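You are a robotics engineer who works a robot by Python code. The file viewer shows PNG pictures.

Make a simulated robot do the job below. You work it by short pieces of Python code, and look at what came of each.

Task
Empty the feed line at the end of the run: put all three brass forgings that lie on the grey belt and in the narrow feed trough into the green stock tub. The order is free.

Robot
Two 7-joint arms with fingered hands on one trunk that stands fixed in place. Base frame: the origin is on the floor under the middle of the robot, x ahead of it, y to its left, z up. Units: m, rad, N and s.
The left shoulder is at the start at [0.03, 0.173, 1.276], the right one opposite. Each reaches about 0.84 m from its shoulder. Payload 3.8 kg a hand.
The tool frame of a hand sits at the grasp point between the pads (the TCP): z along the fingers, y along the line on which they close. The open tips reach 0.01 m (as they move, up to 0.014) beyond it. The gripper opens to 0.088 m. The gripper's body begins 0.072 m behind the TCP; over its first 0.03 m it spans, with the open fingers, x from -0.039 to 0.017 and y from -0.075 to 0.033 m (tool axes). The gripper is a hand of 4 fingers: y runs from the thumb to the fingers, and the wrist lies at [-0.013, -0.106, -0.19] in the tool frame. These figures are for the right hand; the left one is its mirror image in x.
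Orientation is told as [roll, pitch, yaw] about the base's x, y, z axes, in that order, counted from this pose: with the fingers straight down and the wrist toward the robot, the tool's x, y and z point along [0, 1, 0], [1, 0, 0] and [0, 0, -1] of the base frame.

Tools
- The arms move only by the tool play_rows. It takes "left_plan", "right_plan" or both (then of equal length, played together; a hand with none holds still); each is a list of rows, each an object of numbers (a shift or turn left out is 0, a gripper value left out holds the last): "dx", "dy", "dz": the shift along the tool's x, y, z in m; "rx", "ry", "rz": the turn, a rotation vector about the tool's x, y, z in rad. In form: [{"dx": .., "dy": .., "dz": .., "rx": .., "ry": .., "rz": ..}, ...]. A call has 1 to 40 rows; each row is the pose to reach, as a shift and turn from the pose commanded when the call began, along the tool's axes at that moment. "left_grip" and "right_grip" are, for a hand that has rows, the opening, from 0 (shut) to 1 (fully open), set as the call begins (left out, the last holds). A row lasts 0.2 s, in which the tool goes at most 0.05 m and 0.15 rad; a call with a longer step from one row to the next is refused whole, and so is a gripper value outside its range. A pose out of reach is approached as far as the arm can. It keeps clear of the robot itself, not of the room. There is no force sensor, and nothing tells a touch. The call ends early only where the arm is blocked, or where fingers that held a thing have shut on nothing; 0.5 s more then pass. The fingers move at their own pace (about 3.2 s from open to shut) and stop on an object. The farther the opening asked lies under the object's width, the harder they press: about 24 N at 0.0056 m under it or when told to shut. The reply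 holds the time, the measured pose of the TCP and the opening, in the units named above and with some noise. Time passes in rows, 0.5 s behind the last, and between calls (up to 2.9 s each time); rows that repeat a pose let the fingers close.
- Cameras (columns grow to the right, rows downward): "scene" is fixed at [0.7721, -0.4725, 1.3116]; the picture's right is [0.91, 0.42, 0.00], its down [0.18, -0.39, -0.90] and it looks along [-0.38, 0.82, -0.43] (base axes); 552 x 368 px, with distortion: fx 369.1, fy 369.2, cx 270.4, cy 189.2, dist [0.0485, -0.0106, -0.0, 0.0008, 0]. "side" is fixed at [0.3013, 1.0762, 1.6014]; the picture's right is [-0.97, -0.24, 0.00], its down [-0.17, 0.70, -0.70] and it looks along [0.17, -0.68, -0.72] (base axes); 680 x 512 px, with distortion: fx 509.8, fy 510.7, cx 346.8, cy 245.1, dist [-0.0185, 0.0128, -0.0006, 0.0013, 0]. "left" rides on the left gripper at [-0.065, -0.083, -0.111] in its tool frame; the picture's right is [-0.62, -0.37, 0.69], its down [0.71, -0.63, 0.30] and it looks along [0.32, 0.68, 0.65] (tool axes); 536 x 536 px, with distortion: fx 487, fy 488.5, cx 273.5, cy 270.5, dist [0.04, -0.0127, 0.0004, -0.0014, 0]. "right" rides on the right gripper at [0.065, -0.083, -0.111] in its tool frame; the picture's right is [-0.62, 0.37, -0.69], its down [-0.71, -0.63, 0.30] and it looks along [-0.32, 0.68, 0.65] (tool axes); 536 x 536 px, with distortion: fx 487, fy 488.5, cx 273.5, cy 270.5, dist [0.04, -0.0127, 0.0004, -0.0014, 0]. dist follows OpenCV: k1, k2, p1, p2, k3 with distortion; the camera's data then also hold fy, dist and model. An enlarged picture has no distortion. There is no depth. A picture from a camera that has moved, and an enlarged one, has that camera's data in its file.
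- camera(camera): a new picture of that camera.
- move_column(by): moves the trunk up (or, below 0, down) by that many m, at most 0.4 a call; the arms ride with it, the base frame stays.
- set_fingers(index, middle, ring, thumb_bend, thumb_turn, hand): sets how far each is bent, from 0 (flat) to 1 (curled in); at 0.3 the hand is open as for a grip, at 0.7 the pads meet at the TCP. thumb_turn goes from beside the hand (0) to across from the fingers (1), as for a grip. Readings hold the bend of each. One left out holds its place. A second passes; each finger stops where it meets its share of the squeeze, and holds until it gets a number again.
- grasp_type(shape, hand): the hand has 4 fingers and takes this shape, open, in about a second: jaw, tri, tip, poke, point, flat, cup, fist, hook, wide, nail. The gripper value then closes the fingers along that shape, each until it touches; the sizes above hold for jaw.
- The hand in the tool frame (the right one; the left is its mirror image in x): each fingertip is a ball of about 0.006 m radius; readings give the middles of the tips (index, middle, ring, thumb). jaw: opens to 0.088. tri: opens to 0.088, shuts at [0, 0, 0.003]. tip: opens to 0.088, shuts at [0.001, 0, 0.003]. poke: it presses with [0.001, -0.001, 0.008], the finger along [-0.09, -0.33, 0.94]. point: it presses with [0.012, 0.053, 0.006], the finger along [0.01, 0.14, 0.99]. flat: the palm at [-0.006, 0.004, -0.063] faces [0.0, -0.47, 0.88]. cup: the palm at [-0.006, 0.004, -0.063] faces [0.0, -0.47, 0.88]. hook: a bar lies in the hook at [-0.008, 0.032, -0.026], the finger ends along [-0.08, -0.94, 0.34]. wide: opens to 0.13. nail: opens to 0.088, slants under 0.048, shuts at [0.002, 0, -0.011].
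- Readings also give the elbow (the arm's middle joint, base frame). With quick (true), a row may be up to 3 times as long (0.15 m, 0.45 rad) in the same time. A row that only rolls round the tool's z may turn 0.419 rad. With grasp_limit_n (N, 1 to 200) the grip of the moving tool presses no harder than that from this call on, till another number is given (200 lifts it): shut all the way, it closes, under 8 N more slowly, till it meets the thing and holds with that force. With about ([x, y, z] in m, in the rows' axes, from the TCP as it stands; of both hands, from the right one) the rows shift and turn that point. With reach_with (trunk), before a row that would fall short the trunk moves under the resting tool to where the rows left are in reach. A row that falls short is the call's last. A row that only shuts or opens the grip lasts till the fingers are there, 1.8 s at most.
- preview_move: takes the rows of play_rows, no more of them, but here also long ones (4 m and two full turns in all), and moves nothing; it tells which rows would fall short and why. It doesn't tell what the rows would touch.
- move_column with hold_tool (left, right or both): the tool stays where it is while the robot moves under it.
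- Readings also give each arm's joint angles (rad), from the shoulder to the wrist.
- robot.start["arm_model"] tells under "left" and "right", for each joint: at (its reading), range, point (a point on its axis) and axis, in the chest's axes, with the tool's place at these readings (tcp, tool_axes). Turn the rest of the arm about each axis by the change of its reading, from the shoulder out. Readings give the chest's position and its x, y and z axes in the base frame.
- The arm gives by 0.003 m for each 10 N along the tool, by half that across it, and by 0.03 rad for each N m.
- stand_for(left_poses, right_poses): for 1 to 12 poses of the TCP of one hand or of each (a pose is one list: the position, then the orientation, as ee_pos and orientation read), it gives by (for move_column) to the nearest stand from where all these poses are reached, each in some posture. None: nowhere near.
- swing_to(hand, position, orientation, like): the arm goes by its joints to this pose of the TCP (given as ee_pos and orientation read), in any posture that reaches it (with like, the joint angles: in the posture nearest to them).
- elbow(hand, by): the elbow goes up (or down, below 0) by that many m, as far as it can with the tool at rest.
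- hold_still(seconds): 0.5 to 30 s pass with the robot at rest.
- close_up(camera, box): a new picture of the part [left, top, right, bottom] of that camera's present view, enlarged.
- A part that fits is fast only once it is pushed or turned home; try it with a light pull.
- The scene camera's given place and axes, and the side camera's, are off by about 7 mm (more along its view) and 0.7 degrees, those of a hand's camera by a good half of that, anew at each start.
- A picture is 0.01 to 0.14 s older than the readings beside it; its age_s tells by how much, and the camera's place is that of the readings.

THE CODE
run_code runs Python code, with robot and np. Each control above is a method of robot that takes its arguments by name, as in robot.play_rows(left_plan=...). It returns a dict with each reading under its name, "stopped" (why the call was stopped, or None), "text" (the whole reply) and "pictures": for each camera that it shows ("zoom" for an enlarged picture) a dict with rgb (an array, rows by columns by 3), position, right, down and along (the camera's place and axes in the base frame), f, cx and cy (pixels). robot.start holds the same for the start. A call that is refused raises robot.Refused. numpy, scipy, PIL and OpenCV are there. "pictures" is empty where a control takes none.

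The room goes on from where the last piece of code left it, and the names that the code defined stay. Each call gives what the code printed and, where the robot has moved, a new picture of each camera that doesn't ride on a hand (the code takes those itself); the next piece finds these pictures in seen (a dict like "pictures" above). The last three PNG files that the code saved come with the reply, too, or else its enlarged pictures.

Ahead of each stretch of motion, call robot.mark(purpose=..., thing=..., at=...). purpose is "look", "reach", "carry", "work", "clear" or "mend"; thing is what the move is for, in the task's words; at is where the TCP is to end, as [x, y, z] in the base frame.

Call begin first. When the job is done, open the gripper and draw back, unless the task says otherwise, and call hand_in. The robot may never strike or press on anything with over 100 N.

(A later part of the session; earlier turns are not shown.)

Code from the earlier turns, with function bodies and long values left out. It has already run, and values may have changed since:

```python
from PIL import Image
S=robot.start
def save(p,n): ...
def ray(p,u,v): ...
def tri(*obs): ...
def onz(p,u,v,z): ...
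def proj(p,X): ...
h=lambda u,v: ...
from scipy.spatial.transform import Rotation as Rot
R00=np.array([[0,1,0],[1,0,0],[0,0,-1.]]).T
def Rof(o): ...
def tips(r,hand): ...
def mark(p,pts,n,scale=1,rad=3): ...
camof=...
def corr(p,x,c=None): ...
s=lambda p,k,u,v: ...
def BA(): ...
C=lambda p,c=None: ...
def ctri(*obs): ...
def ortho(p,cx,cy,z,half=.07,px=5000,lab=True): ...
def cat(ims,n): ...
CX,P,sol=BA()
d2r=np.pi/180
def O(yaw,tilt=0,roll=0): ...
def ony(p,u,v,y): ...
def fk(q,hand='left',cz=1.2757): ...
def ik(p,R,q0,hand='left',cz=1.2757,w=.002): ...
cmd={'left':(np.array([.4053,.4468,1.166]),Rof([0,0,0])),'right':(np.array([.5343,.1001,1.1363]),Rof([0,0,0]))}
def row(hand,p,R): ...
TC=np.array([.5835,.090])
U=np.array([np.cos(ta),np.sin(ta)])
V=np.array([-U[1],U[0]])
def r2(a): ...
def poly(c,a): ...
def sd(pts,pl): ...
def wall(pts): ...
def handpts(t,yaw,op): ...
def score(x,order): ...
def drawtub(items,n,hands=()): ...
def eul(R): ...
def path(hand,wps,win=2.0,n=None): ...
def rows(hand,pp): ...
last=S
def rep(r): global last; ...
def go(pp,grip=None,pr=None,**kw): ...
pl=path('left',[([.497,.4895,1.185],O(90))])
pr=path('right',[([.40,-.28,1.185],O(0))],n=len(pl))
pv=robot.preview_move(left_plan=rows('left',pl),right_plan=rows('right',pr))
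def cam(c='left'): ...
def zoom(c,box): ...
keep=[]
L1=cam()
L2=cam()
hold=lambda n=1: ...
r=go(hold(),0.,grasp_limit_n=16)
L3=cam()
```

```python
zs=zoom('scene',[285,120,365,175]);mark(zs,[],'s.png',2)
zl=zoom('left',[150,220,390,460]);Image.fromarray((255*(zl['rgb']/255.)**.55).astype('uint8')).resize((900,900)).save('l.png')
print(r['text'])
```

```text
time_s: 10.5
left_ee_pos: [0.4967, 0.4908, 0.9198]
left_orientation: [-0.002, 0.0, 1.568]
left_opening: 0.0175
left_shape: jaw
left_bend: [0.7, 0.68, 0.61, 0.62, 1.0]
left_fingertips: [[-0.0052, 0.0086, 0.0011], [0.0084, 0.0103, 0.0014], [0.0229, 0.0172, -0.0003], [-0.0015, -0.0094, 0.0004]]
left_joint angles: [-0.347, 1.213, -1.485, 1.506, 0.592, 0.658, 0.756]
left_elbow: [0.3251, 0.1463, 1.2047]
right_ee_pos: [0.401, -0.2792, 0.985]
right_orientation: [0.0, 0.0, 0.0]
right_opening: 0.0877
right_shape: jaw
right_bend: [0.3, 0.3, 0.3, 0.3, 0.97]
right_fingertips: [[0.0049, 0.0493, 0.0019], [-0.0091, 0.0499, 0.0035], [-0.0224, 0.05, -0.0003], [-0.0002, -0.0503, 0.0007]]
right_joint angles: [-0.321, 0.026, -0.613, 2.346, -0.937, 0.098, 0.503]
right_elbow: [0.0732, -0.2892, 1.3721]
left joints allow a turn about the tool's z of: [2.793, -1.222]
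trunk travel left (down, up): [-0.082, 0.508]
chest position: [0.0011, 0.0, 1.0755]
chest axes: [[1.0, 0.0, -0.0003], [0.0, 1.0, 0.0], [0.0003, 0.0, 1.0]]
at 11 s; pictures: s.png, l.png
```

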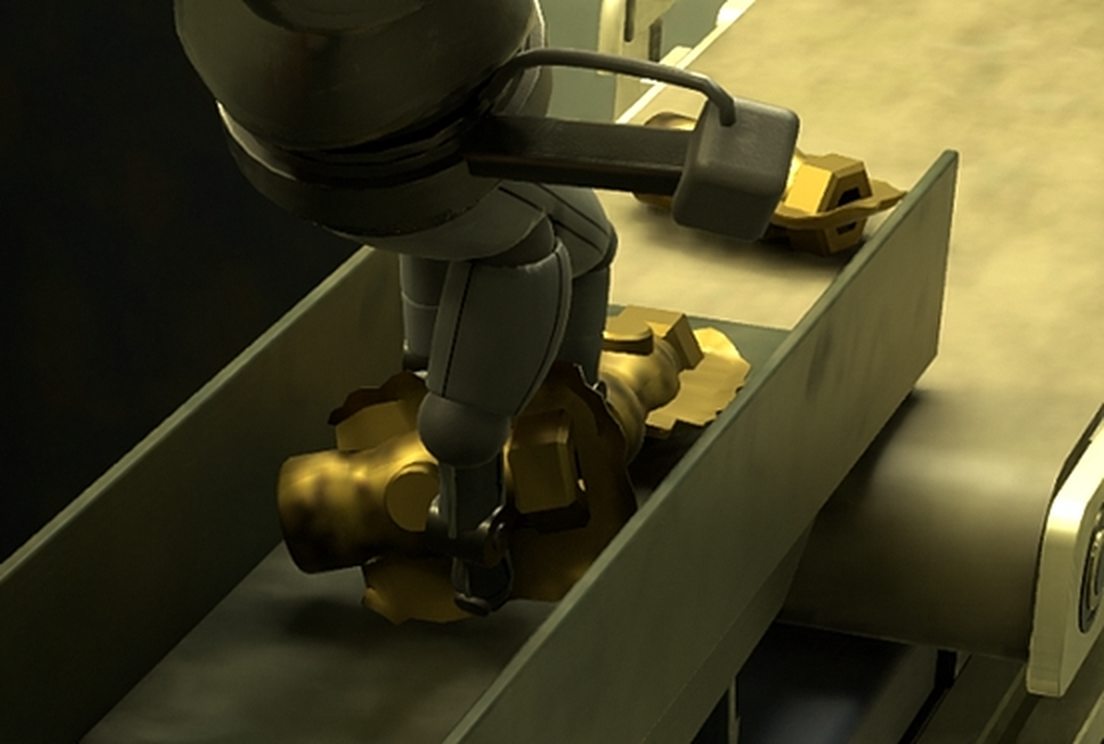

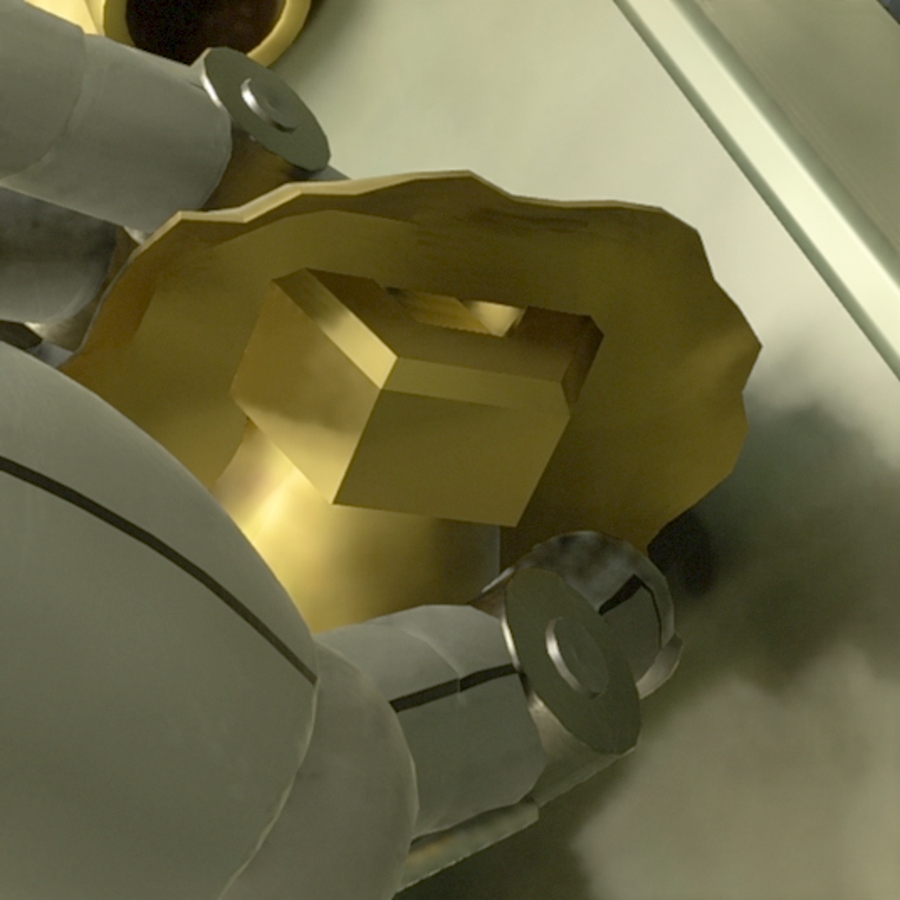

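```python
k=536/900
for a,b in [((567,440),(385,390)),((575,505),(570,410)),((513,450),(335,502)),((520,512),(515,525))]:
    print(ctri((zs,a[0]/2,a[1]/2),(zl,b[0]*k,b[1]*k)))
pp=path('left',[([.497,.490,1.005],O(90),.022),([.625,.23,1.0],O(15),.04),([.645,.172,.92],O(0),.035),([.645,.172,.83],O(0),.03)])
pv=robot.preview_move(left_plan=rows('left',pp));print(len(pp),pv['text'])
if 'every row' in pv['text']:
    robot.mark(purpose='carry',thing='brass forging from the feed trough to the green stock tub',at=[.646,.172,.724])
    r=go(pp)
    L4=cam();mark(C(L4),[P['tub2'],P['s1']]+[np.r_[TC+.108*U+.147*V,z] for z in(.711,.815)],'l.png',1.5)
    zs=zoom('scene',[240,150,410,320]);mark(zs,[],'s.png',2)
```

```text
(array([0.5147, 0.4741, 0.9604]), [0.0, 0.0])
(array([0.5175, 0.4741, 0.9465]), [0.0, 0.0])
(array([0.5033, 0.4763, 0.9552]), [0.0007, 0.0007])
(array([0.5066, 0.4743, 0.9426]), [0.0009, 0.0009])
22 every row is in reach
left fingertips at the last pose, as now bent (base frame): [[0.654, 0.167, 0.828], [0.655, 0.181, 0.827], [0.662, 0.195, 0.829], [0.636, 0.171, 0.829]]
stopped None t 15.4 pos [0.645, 0.1728, 0.8282] ori [0.2 0.2 0.1] open 0.0116 bend [0.7, 0.7, 0.63, 0.64, 1.0] elbow [0.3172, 0.1723, 1.2222] q [-0.218, 1.03, -0.44, 1.442, 0.401, 0.07, -0.401] chest 1.0757
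at 15 s; pictures: scene, side, l.png, s.png
```

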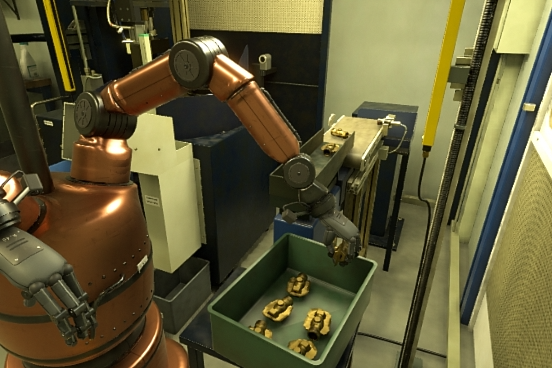

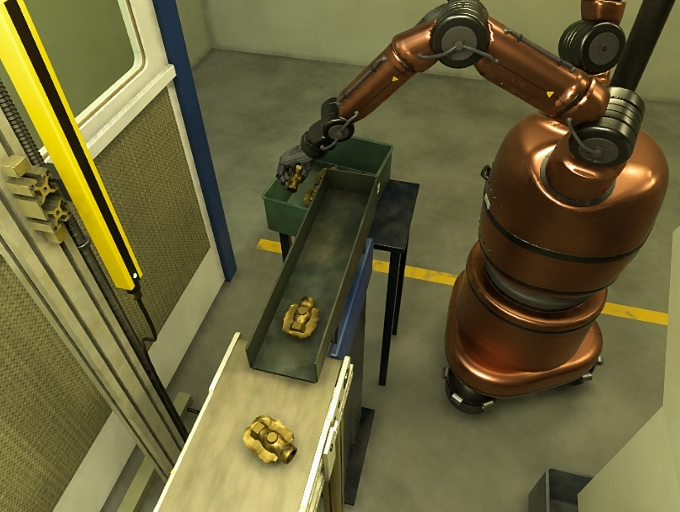

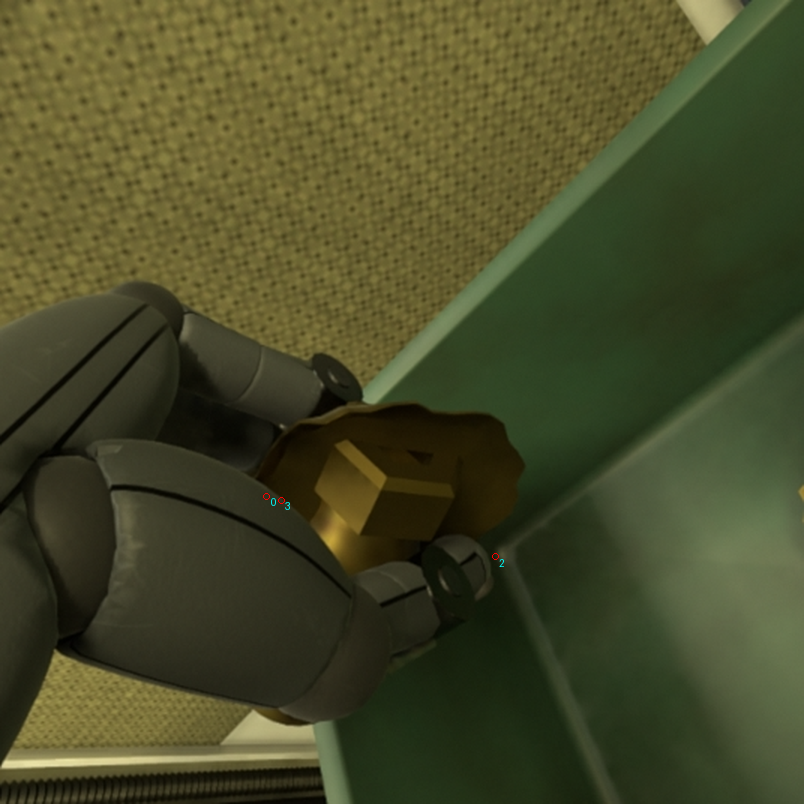

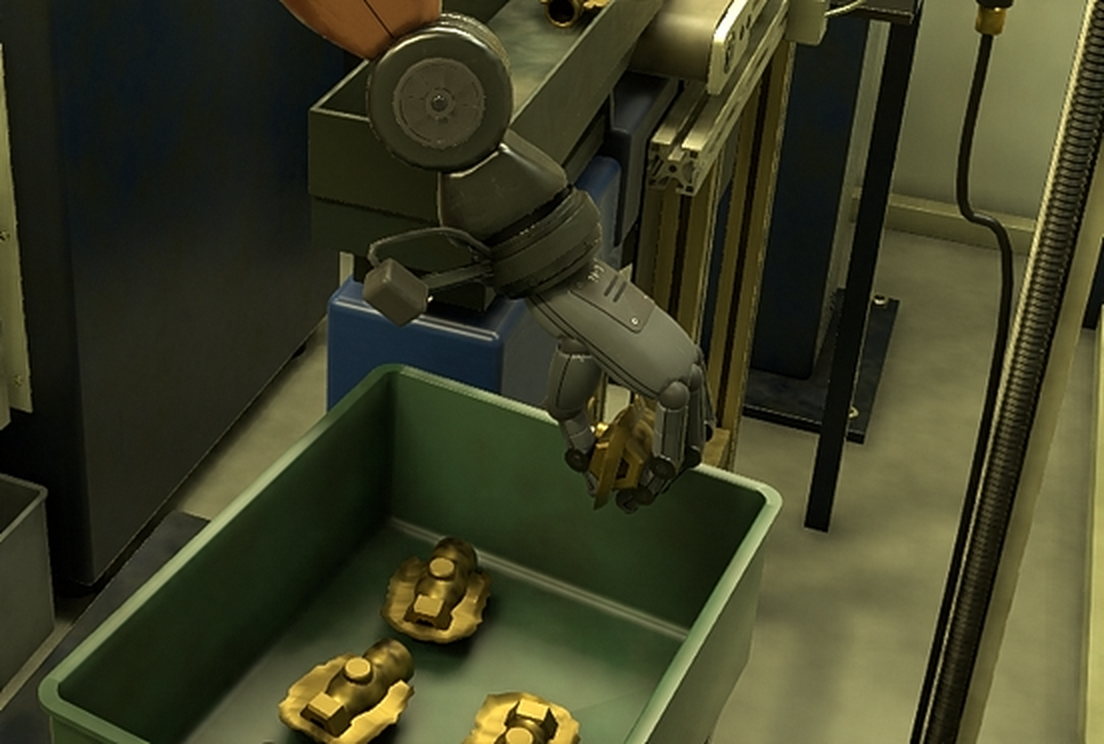

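```python
for u,v in[(507,552),(650,442),(790,328),(560,680),(610,795)]:
    X=onz(C(L4),u/1.5,v/1.5,.713);print(X,((X[:2]-TC)@U).round(4),((X[:2]-TC)@V).round(4))
for u,v in[(400,385),(600,195),(790,10),(345,790)]:
    X=onz(C(L4),u/1.5,v/1.5,.815);print('rim',X,((X[:2]-TC)@U).round(4),((X[:2]-TC)@V).round(4))
za=zoom('side',[260,100,390,205]);mark(za,[],'a.png',1.6)
zb_=zoom('scene',[300,210,390,272]);mark(zb_,[],'b.png',2)
```

```text
[0.7055 0.2161 0.713 ] 0.1055 0.1402
[0.6969 0.1472 0.713 ] 0.1055 0.0708
[0.6918 0.0911 0.713 ] 0.1073 0.0145
[0.6555 0.2236 0.713 ] 0.0549 0.1415
[0.6193 0.2283 0.713 ] 0.0184 0.1417
rim [0.7016 0.1686 0.815 ] 0.1075 0.0926
rim [0.6913 0.1001 0.815 ] 0.1057 0.0233
rim [0.6849 0.0519 0.815 ] 0.1053 -0.0253
rim [0.6274 0.2325 0.815 ] 0.026 0.1468
at 15 s; pictures: a.png, b.png
```

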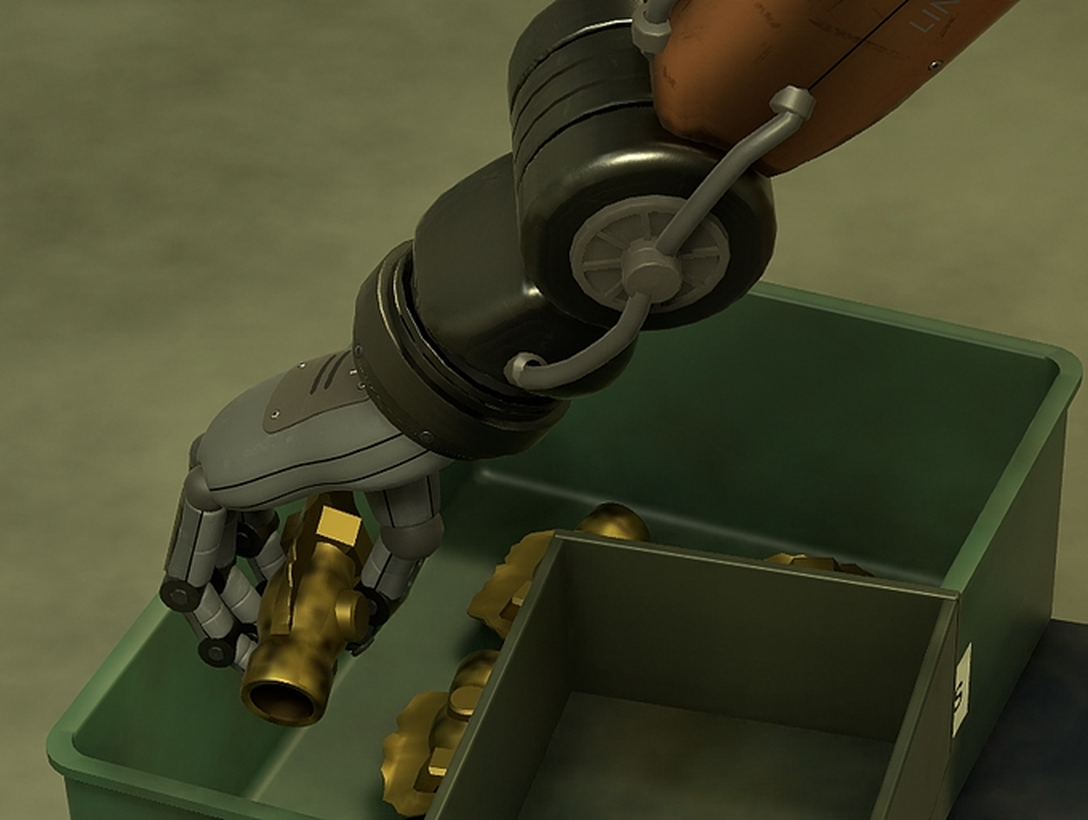

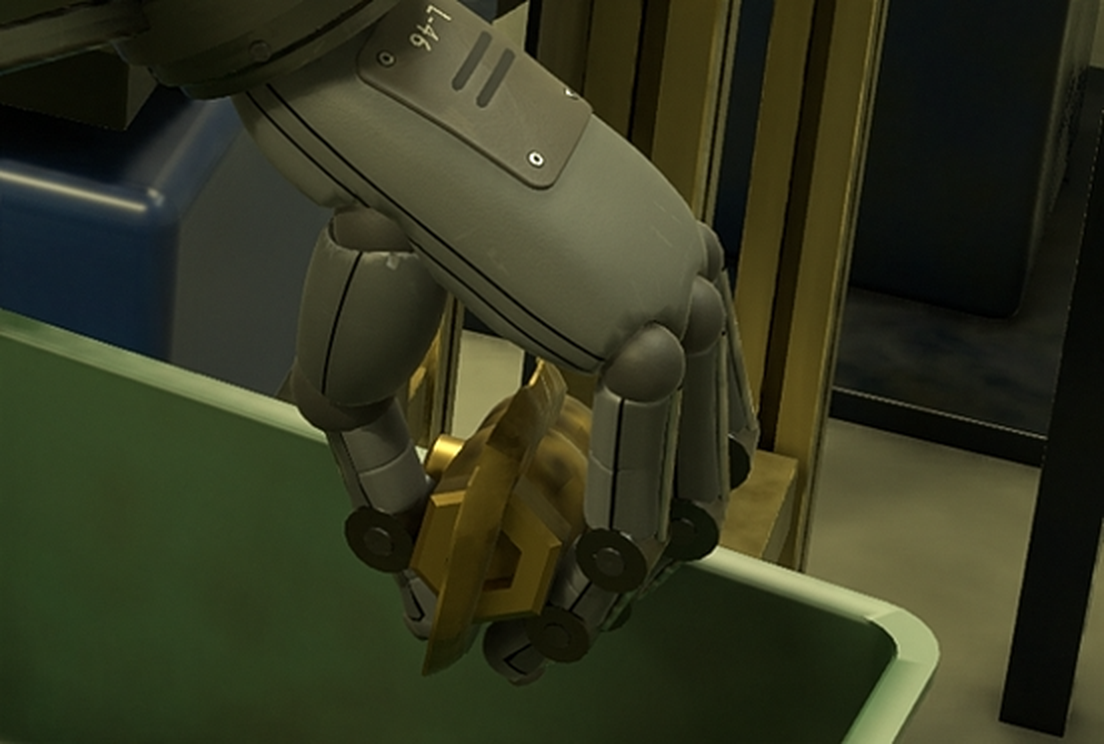

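```python
pp=path('left',[([.645,.170,.745],O(3,-8),.025),([.645,.170,.7245],O(3,-8),.012)])
r=go(pp)
if not r['stopped']:
    robot.mark(purpose='clear',thing='brass forging in the green stock tub',at=[.64,.17,.87])
    r=go(hold(),.5)
    L5=cam();mark(C(L5),[],'l.png',1.5)
    zs=zoom('scene',[240,190,410,340]);mark(zs,[],'s.png',2)
```

```text
stopped None t 17.5 pos [0.6451, 0.1703, 0.7248] ori [0.1 8.  3. ] open 0.0116 bend [0.71, 0.7, 0.62, 0.64, 1.0] elbow [0.3523, 0.1554, 1.133] q [-0.169, 1.325, -0.51, 1.176, 0.44, 0.195, -0.291] chest 1.0756
stopped None t 19.5 pos [0.6454, 0.1707, 0.7247] ori [0.1 7.8 3.1] open 0.044 bend [0.5, 0.5, 0.5, 0.5, 1.0] elbow [0.3523, 0.1554, 1.133] q [-0.169, 1.326, -0.51, 1.173, 0.44, 0.197, -0.29] chest 1.0756
at 20 s; pictures: scene, side, l.png, s.png
```

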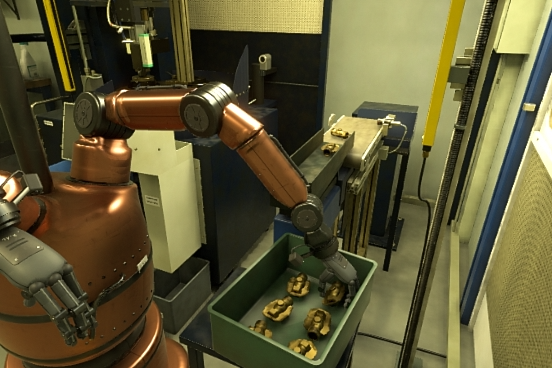

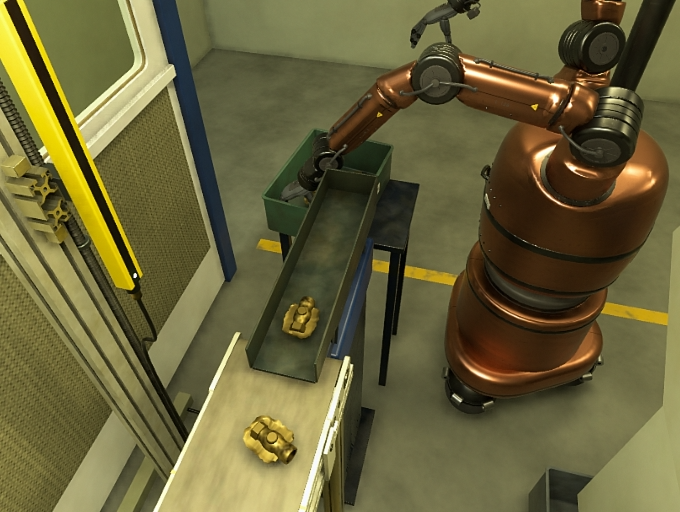

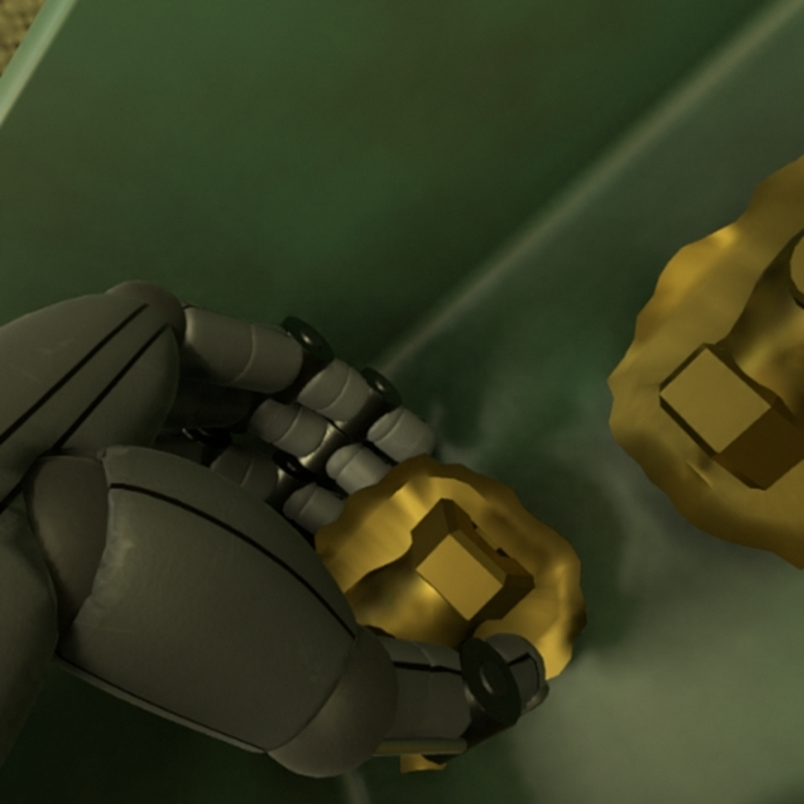

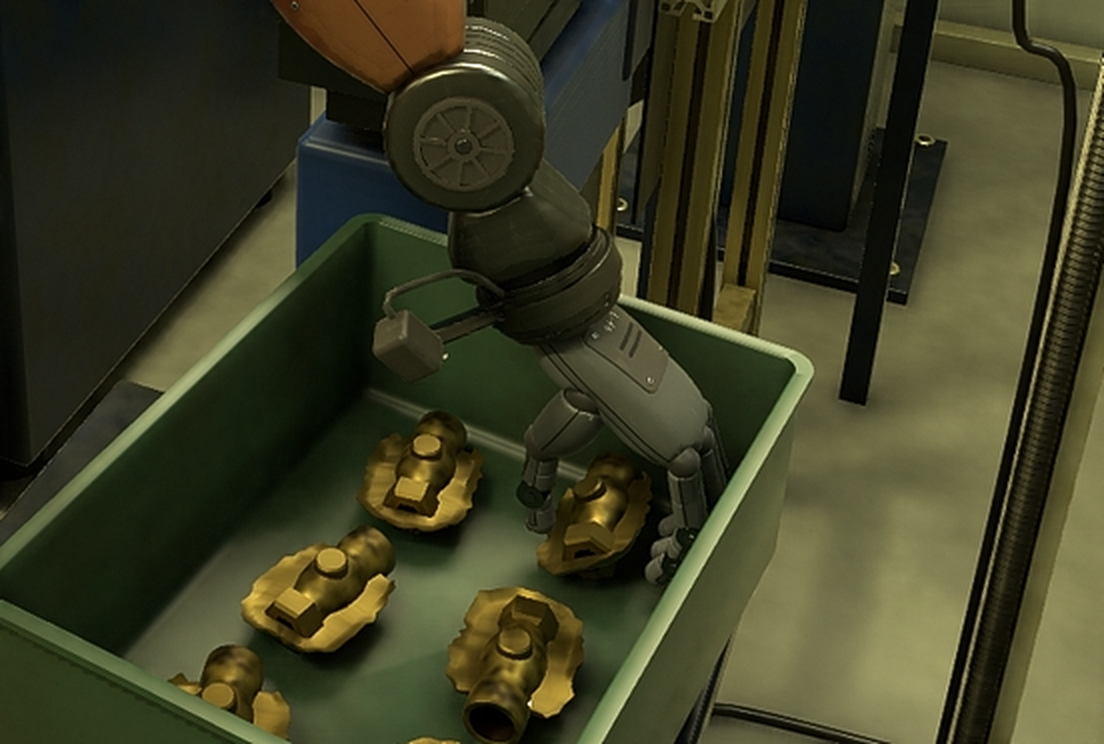

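```python
r=go(path('left',[([.647,.170,.755],O(3,-4),.015),([.640,.168,.86],O(8,0),.035)],win=1.5))
if not r['stopped']:
    pp=path('left',[([.625,.19,.96],O(22),.04),([.59,.28,1.015],O(42),.045),([.495,.58,1.015],O(88),.045),([.491,.613,.978],O(90),.03)])
    pv=robot.preview_move(left_plan=rows('left',pp));print(len(pp),pv['text'])
    if 'every row' in pv['text']:
        robot.mark(purpose='reach',thing='brass forging lying lengthwise in the feed trough',at=[.491,.613,.923])
        r=go(pp,1.)
        L6=cam();mark(C(L6),[P[k] for k in('Bboss','Cboss','tn','tf')]+list(tips(r,'left')),'l.png',1.5)
        zC1=zoom('left',[170,100,330,260]);mark(C(zC1),[P['Cboss']],'c.png',1.5)
        zs=zoom('scene',[240,230,400,368]);mark(zs,[],'s.png',2)
```

```text
stopped None t 21.3 pos [0.6387, 0.1691, 0.8592] ori [-0.2  0.2  7.8] open 0.044 bend [0.5, 0.5, 0.5, 0.5, 1.0] elbow [0.3031, 0.1393, 1.2446] q [-0.386, 1.012, -0.627, 1.496, 0.454, 0.112, -0.225] chest 1.0756
16 every row is in reach
left fingertips at the last pose, as now bent (base frame): [[0.496, 0.641, 0.974], [0.482, 0.641, 0.974], [0.468, 0.641, 0.976], [0.491, 0.585, 0.975]]
stopped None t 24.9 pos [0.4897, 0.6151, 0.9759] ori [-0.1  0.1 89.8] open 0.0879 bend [0.3, 0.3, 0.3, 0.3, 0.97] elbow [0.3198, 0.2566, 1.198] q [0.0, 1.101, -1.491, 1.101, 0.6, 0.838, 0.623] chest 1.0754
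at 25 s; pictures: scene, side, l.png, c.png, s.png
```

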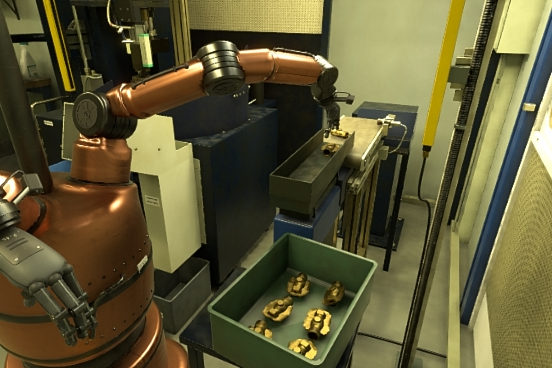

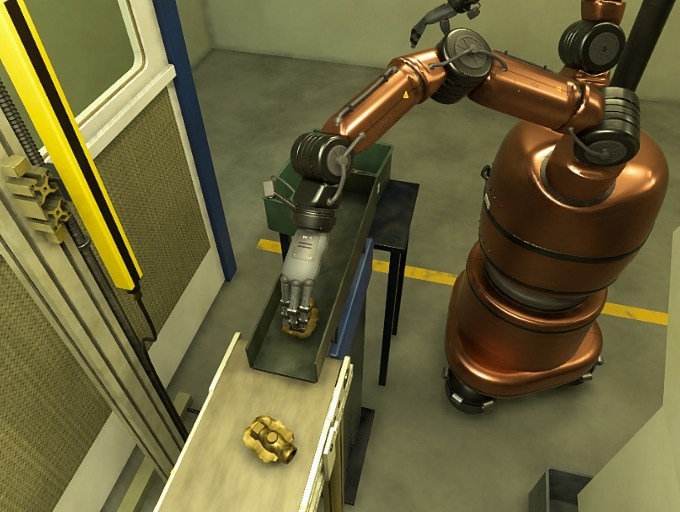

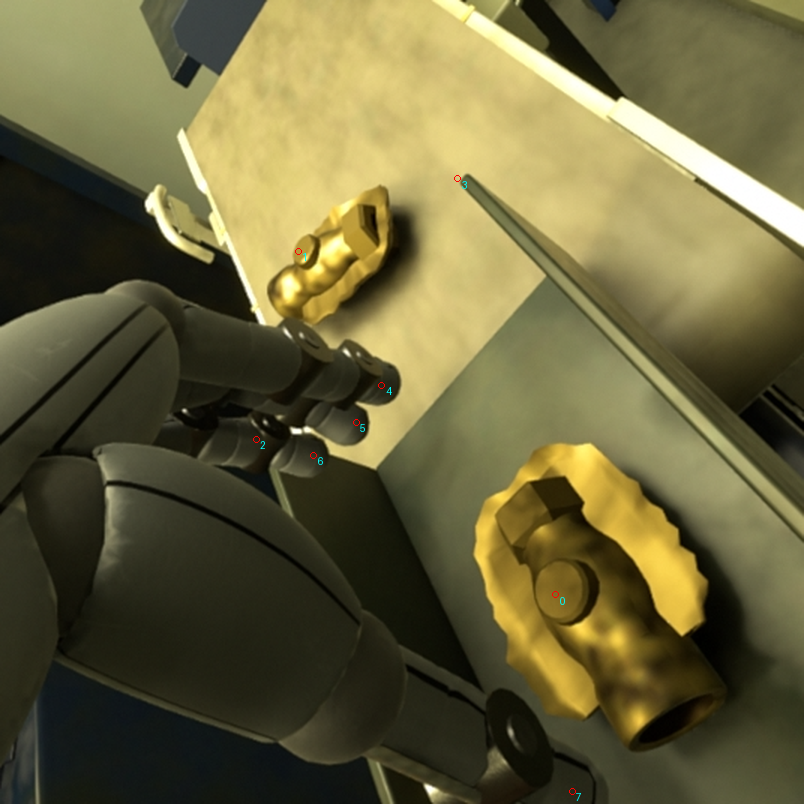

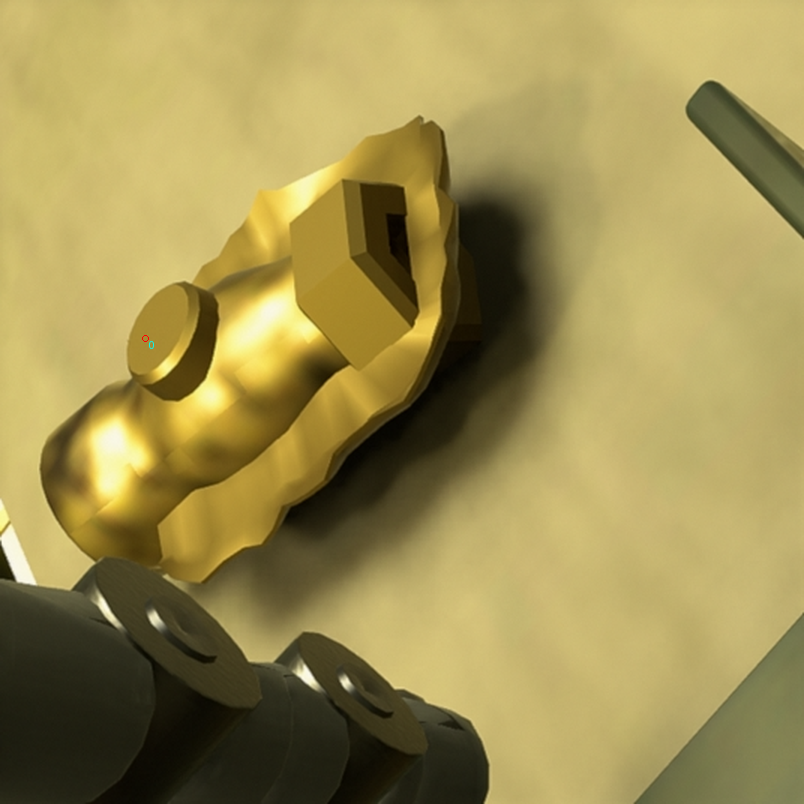

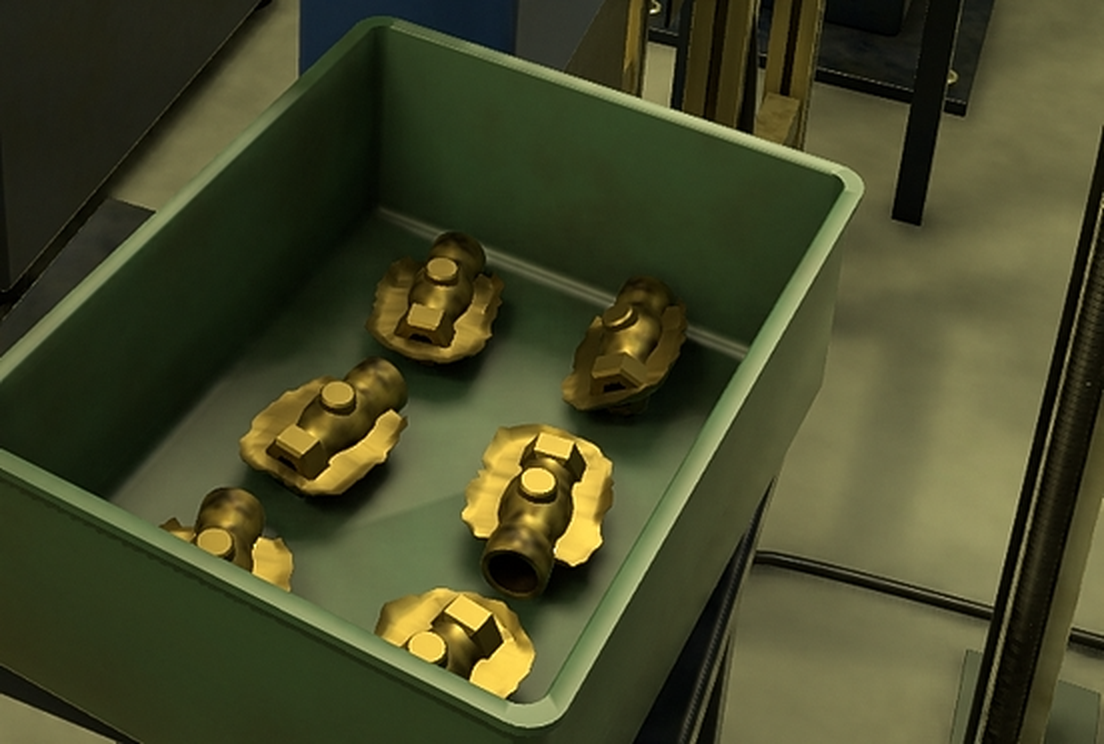

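```python
L6=cam()
print('boss',onz(C(L6),562/1.5,591/1.5,.9395),'mouth',onz(C(L6),678/1.5,720/1.5,.9228),'flash end',[onz(C(L6),u/1.5,v/1.5,.9228) for u,v in[(477,520),(495,488),(515,472),(550,445)]])
r=go(path('left',[([.491,.6135,.9232],O(90),.018)],win=2))
if not r['stopped']:
    r=go(hold(),.066/.088,grasp_limit_n=12)
    print(r['left_fingertips'])
    L7=cam();mark(C(L7),[P['Bboss']],'l.png',1.5)
    mark(zoom('side',[245,275,355,360]),[],'s.png',1.5)
    mark(zoom('scene',[300,120,365,165]),[],'s2.png',1.6)
```

```text
boss [0.4908 0.6079 0.9395] mouth [0.4903 0.5771 0.9228] flash end [array([0.473 , 0.6505, 0.9228]), array([0.4833, 0.6538, 0.9228]), array([0.4912, 0.6526, 0.9228]), array([0.5044, 0.6505, 0.9228])]
stopped None t 26.5 pos [0.4908, 0.6154, 0.9239] ori [-0.2  0.1 89.8] open 0.0879 bend [0.3, 0.3, 0.3, 0.3, 0.97] elbow [0.3278, 0.2539, 1.1716] q [0.03, 1.189, -1.464, 1.14, 0.674, 0.747, 0.618] chest 1.0758
stopped None t 31.7 pos [0.4905, 0.6146, 0.9228] ori [-0.2 -0.1 90. ] open 0.0732 bend [0.35, 0.37, 0.4, 0.39, 0.99] elbow [0.3307, 0.2515, 1.1712] q [0.028, 1.189, -1.464, 1.143, 0.672, 0.745, 0.62] chest 1.0758
[[-0.0048, 0.0423, 0.004], [0.0084, 0.0416, 0.0026], [0.0234, 0.04, -0.0004], [0.0003, -0.0393, 0.003]]
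at 34 s; pictures: scene, side, l.png, s.png, s2.png
```

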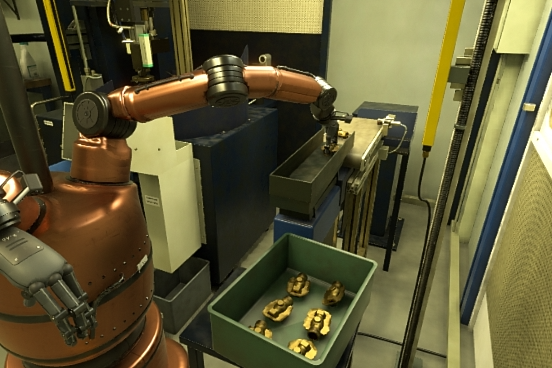

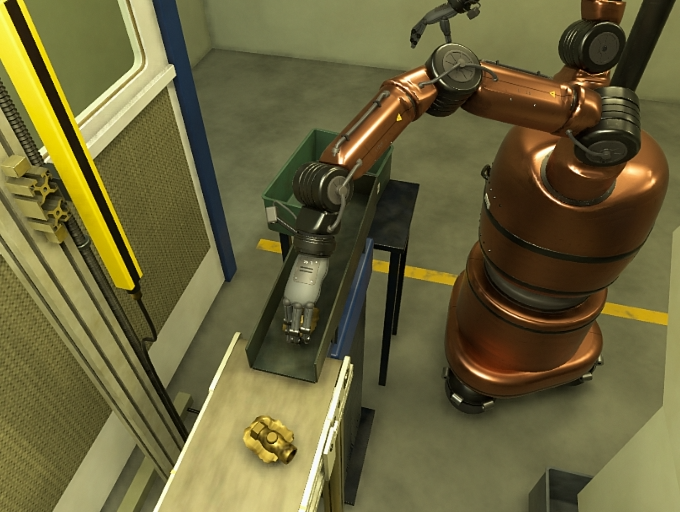

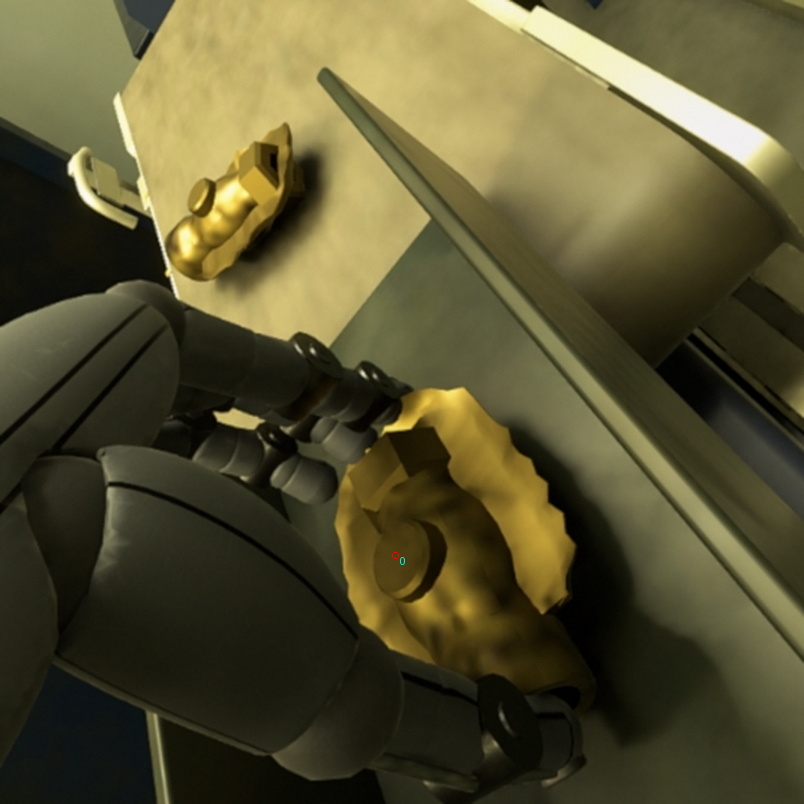

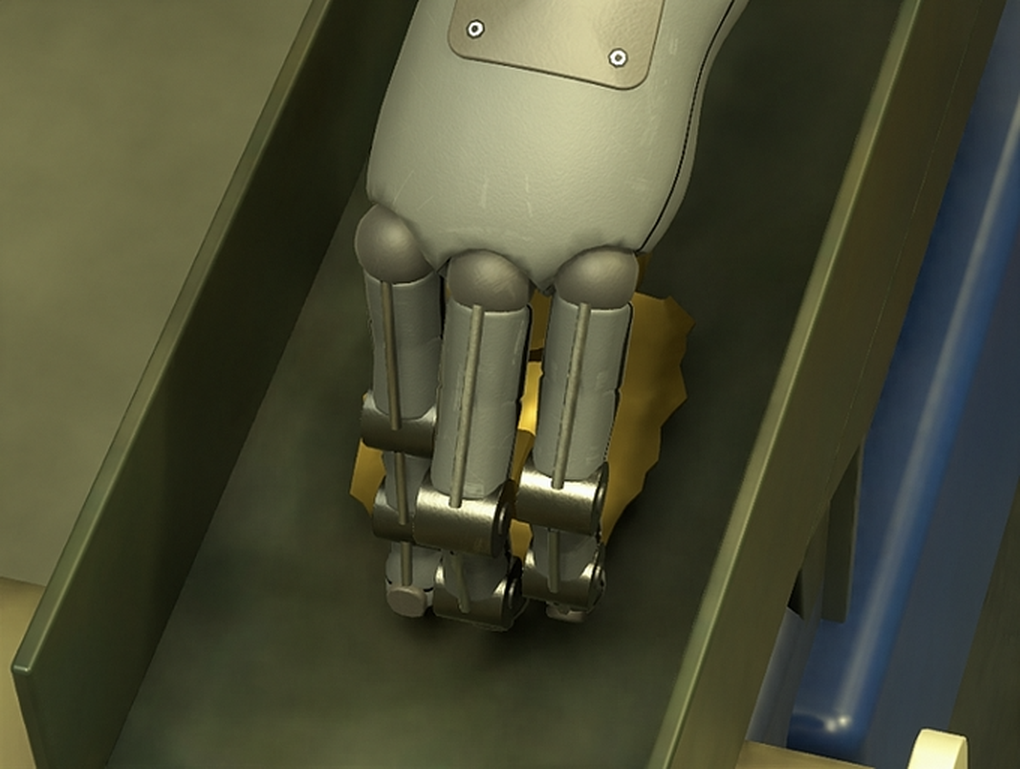

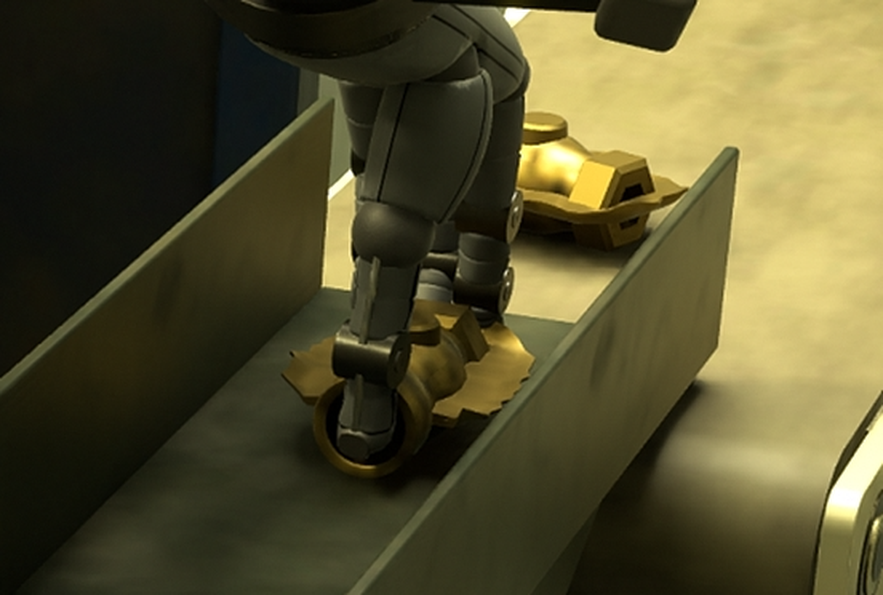

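```python
bA=onz(C(zs),620/2,315/2,.739);hA=onz(C(zs),618/2,366/2,.735);print(bA,hA,'near flash',onz(C(zs),563/2,392/2,.713),onz(C(zs),592/2,323/2,.713),'s5 flash',[onz(C(zs),u/2,v/2,.725) for u,v in[(503,283),(497,318),(487,345),(455,362)]],'s1',[onz(C(zs),u/2,v/2,.725) for u,v in[(497,430),(535,425),(478,470),(462,513)]])
cat([ortho(C(zs),.62,.15,.725,half=.1,px=4000)],'o.png')
pp=path('left',[([.491,.6135,.945],O(90),.012),([.491,.6135,1.0],O(90),.025)],win=1.5)
robot.mark(purpose='carry',thing='second brass forging from the feed trough to the green stock tub',at=[.607,.17,.73])
full=path('left',[([.491,.6135,.945],O(90),.012),([.491,.61,1.01],O(90),.025),([.59,.22,1.01],O(82),.04),([.607,.168,.94],O(80),.035),([.607,.168,.84],O(80),.03)])
pv=robot.preview_move(left_plan=rows('left',full)+[row('left',[.607,.168,.73],Rof(O(80)))]);print(len(full),pv['text'])
if 'every row' in pv['text']:
    r=go(full)
    L8=cam();mark(C(L8),[],'l.png',1.5)
    zs2=zoom('scene',[230,170,410,330]);mark(zs2,[],'s.png',2)
```

```text
[0.6296 0.1953 0.739 ] [0.6365 0.1692 0.735 ] near flash [0.6146 0.1685 0.713 ] [0.6133 0.2153 0.713 ] s5 flash [array([0.573 , 0.2103, 0.725 ]), array([0.5781, 0.1873, 0.725 ]), array([0.5797, 0.1693, 0.725 ]), array([0.5709, 0.1537, 0.725 ])] s1 [array([0.5999, 0.1236, 0.725 ]), array([0.613 , 0.1327, 0.725 ]), array([0.6002, 0.0998, 0.725 ]), array([0.602 , 0.0762, 0.725 ])]
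23 every row is in reach
left fingertips at the last pose, as now bent (base frame): [[0.618, 0.209, 0.725], [0.605, 0.211, 0.726], [0.591, 0.212, 0.729], [0.6, 0.129, 0.727]]
stopped None t 39.2 pos [0.6076, 0.1694, 0.839] ori [ 0.1 -0.2 80.3] open 0.0661 bend [0.4, 0.4, 0.4, 0.41, 0.99] elbow [0.2956, -0.0114, 1.0977] q [-0.709, 1.698, -1.503, 1.143, 0.693, 1.037, 1.274] chest 1.075
at 39 s; pictures: scene, side, o.png, l.png, s.png
```

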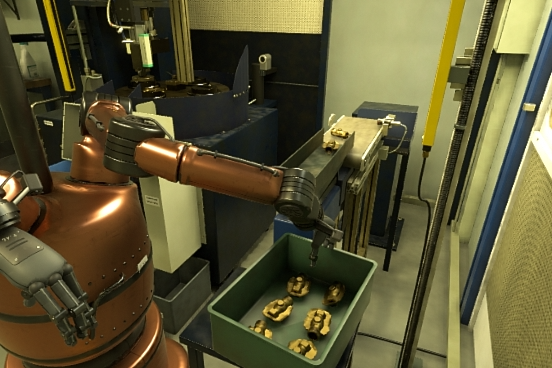

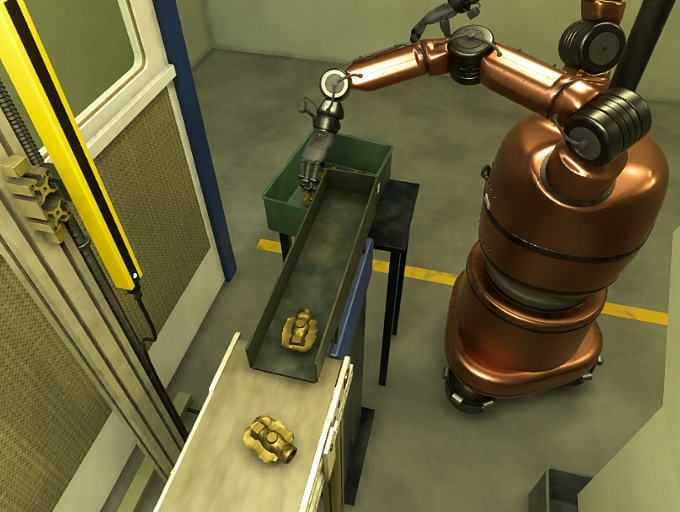

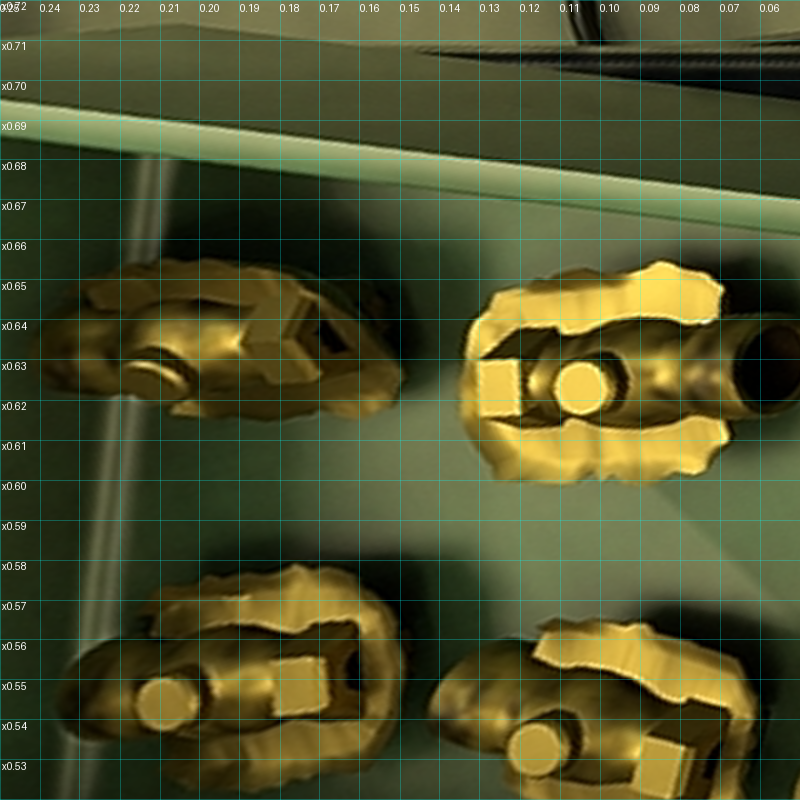

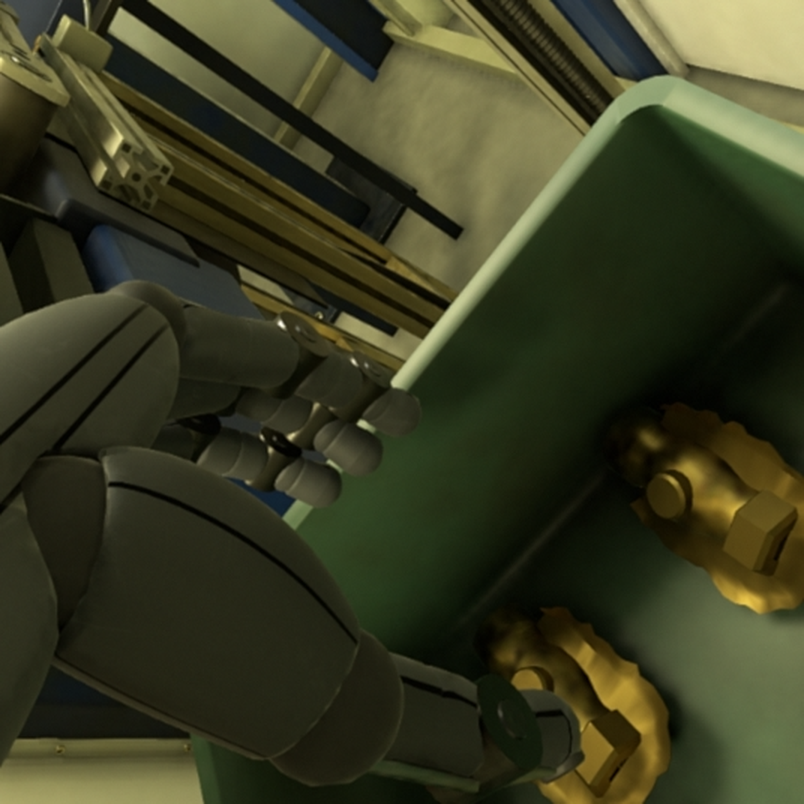

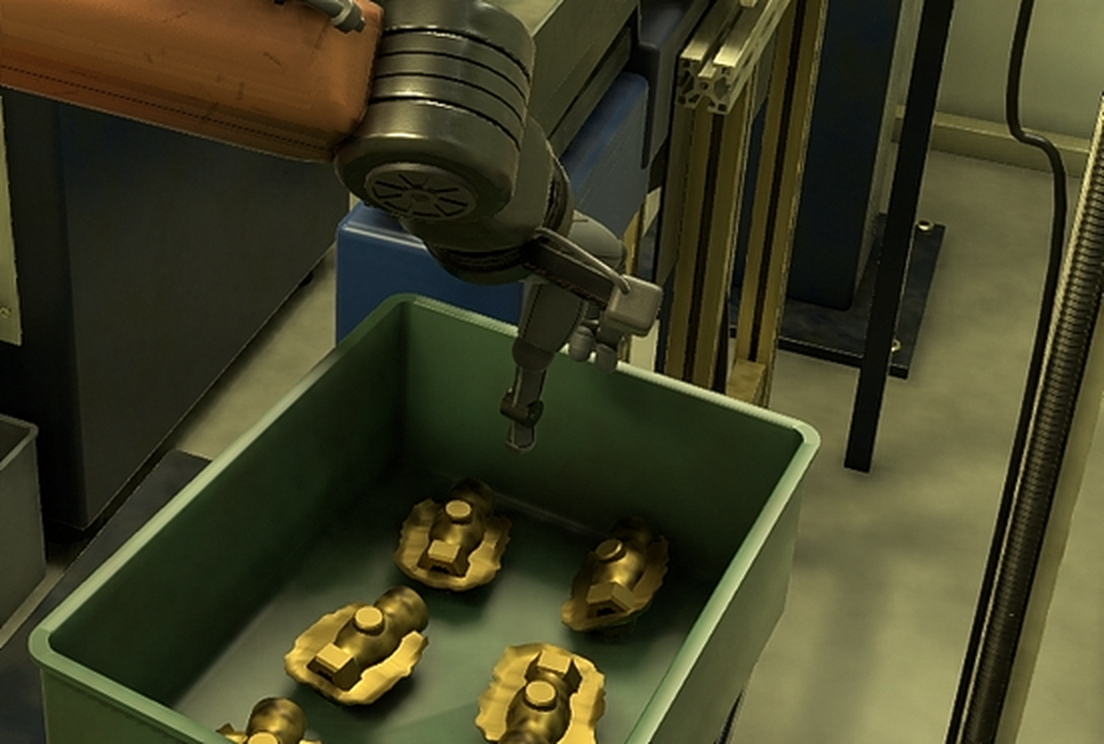

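```python
print(r['text'])
zb1=zoom('side',[243,290,356,375]);mark(zb1,[],'a.png',1.5)
zb2=zoom('scene',[295,120,387,181]);mark(zb2,[],'b.png',2)
cat([ortho(C(zb1),.489,.64,.9228)],'o.png')
```

```text
time_s: 39.2
left_ee_pos: [0.6076, 0.1694, 0.839]
left_orientation: [0.001, -0.003, 1.401]
left_opening: 0.0661
left_shape: jaw
left_bend: [0.4, 0.4, 0.4, 0.41, 0.99]
left_fingertips: [[-0.0051, 0.0383, 0.0036], [0.0085, 0.0386, 0.004], [0.0232, 0.0395, 0.0019], [0.0002, -0.0403, 0.0016]]
left_joint angles: [-0.709, 1.698, -1.503, 1.143, 0.693, 1.037, 1.274]
left_elbow: [0.2956, -0.0114, 1.0977]
right_ee_pos: [0.4008, -0.2796, 0.9847]
right_orientation: [0.0, 0.0, 0.0]
right_opening: 0.0877
right_shape: jaw
right_bend: [0.3, 0.3, 0.3, 0.3, 0.97]
right_fingertips: [[0.0049, 0.0493, 0.0019], [-0.0091, 0.0499, 0.0035], [-0.0224, 0.05, -0.0003], [-0.0002, -0.0503, 0.0007]]
right_joint angles: [-0.321, 0.026, -0.613, 2.346, -0.942, 0.096, 0.508]
right_elbow: [0.0714, -0.2912, 1.3767]
left joints allow a turn about the tool's z of: [3.142, -0.524]
trunk travel left (down, up): [-0.082, 0.508]
chest position: [0.0014, -0.0001, 1.075]
chest axes: [[1.0, 0.0, -0.0002], [0.0, 1.0, 0.0001], [0.0002, -0.0001, 1.0]]
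at 39 s; pictures: a.png, b.png, o.png
```

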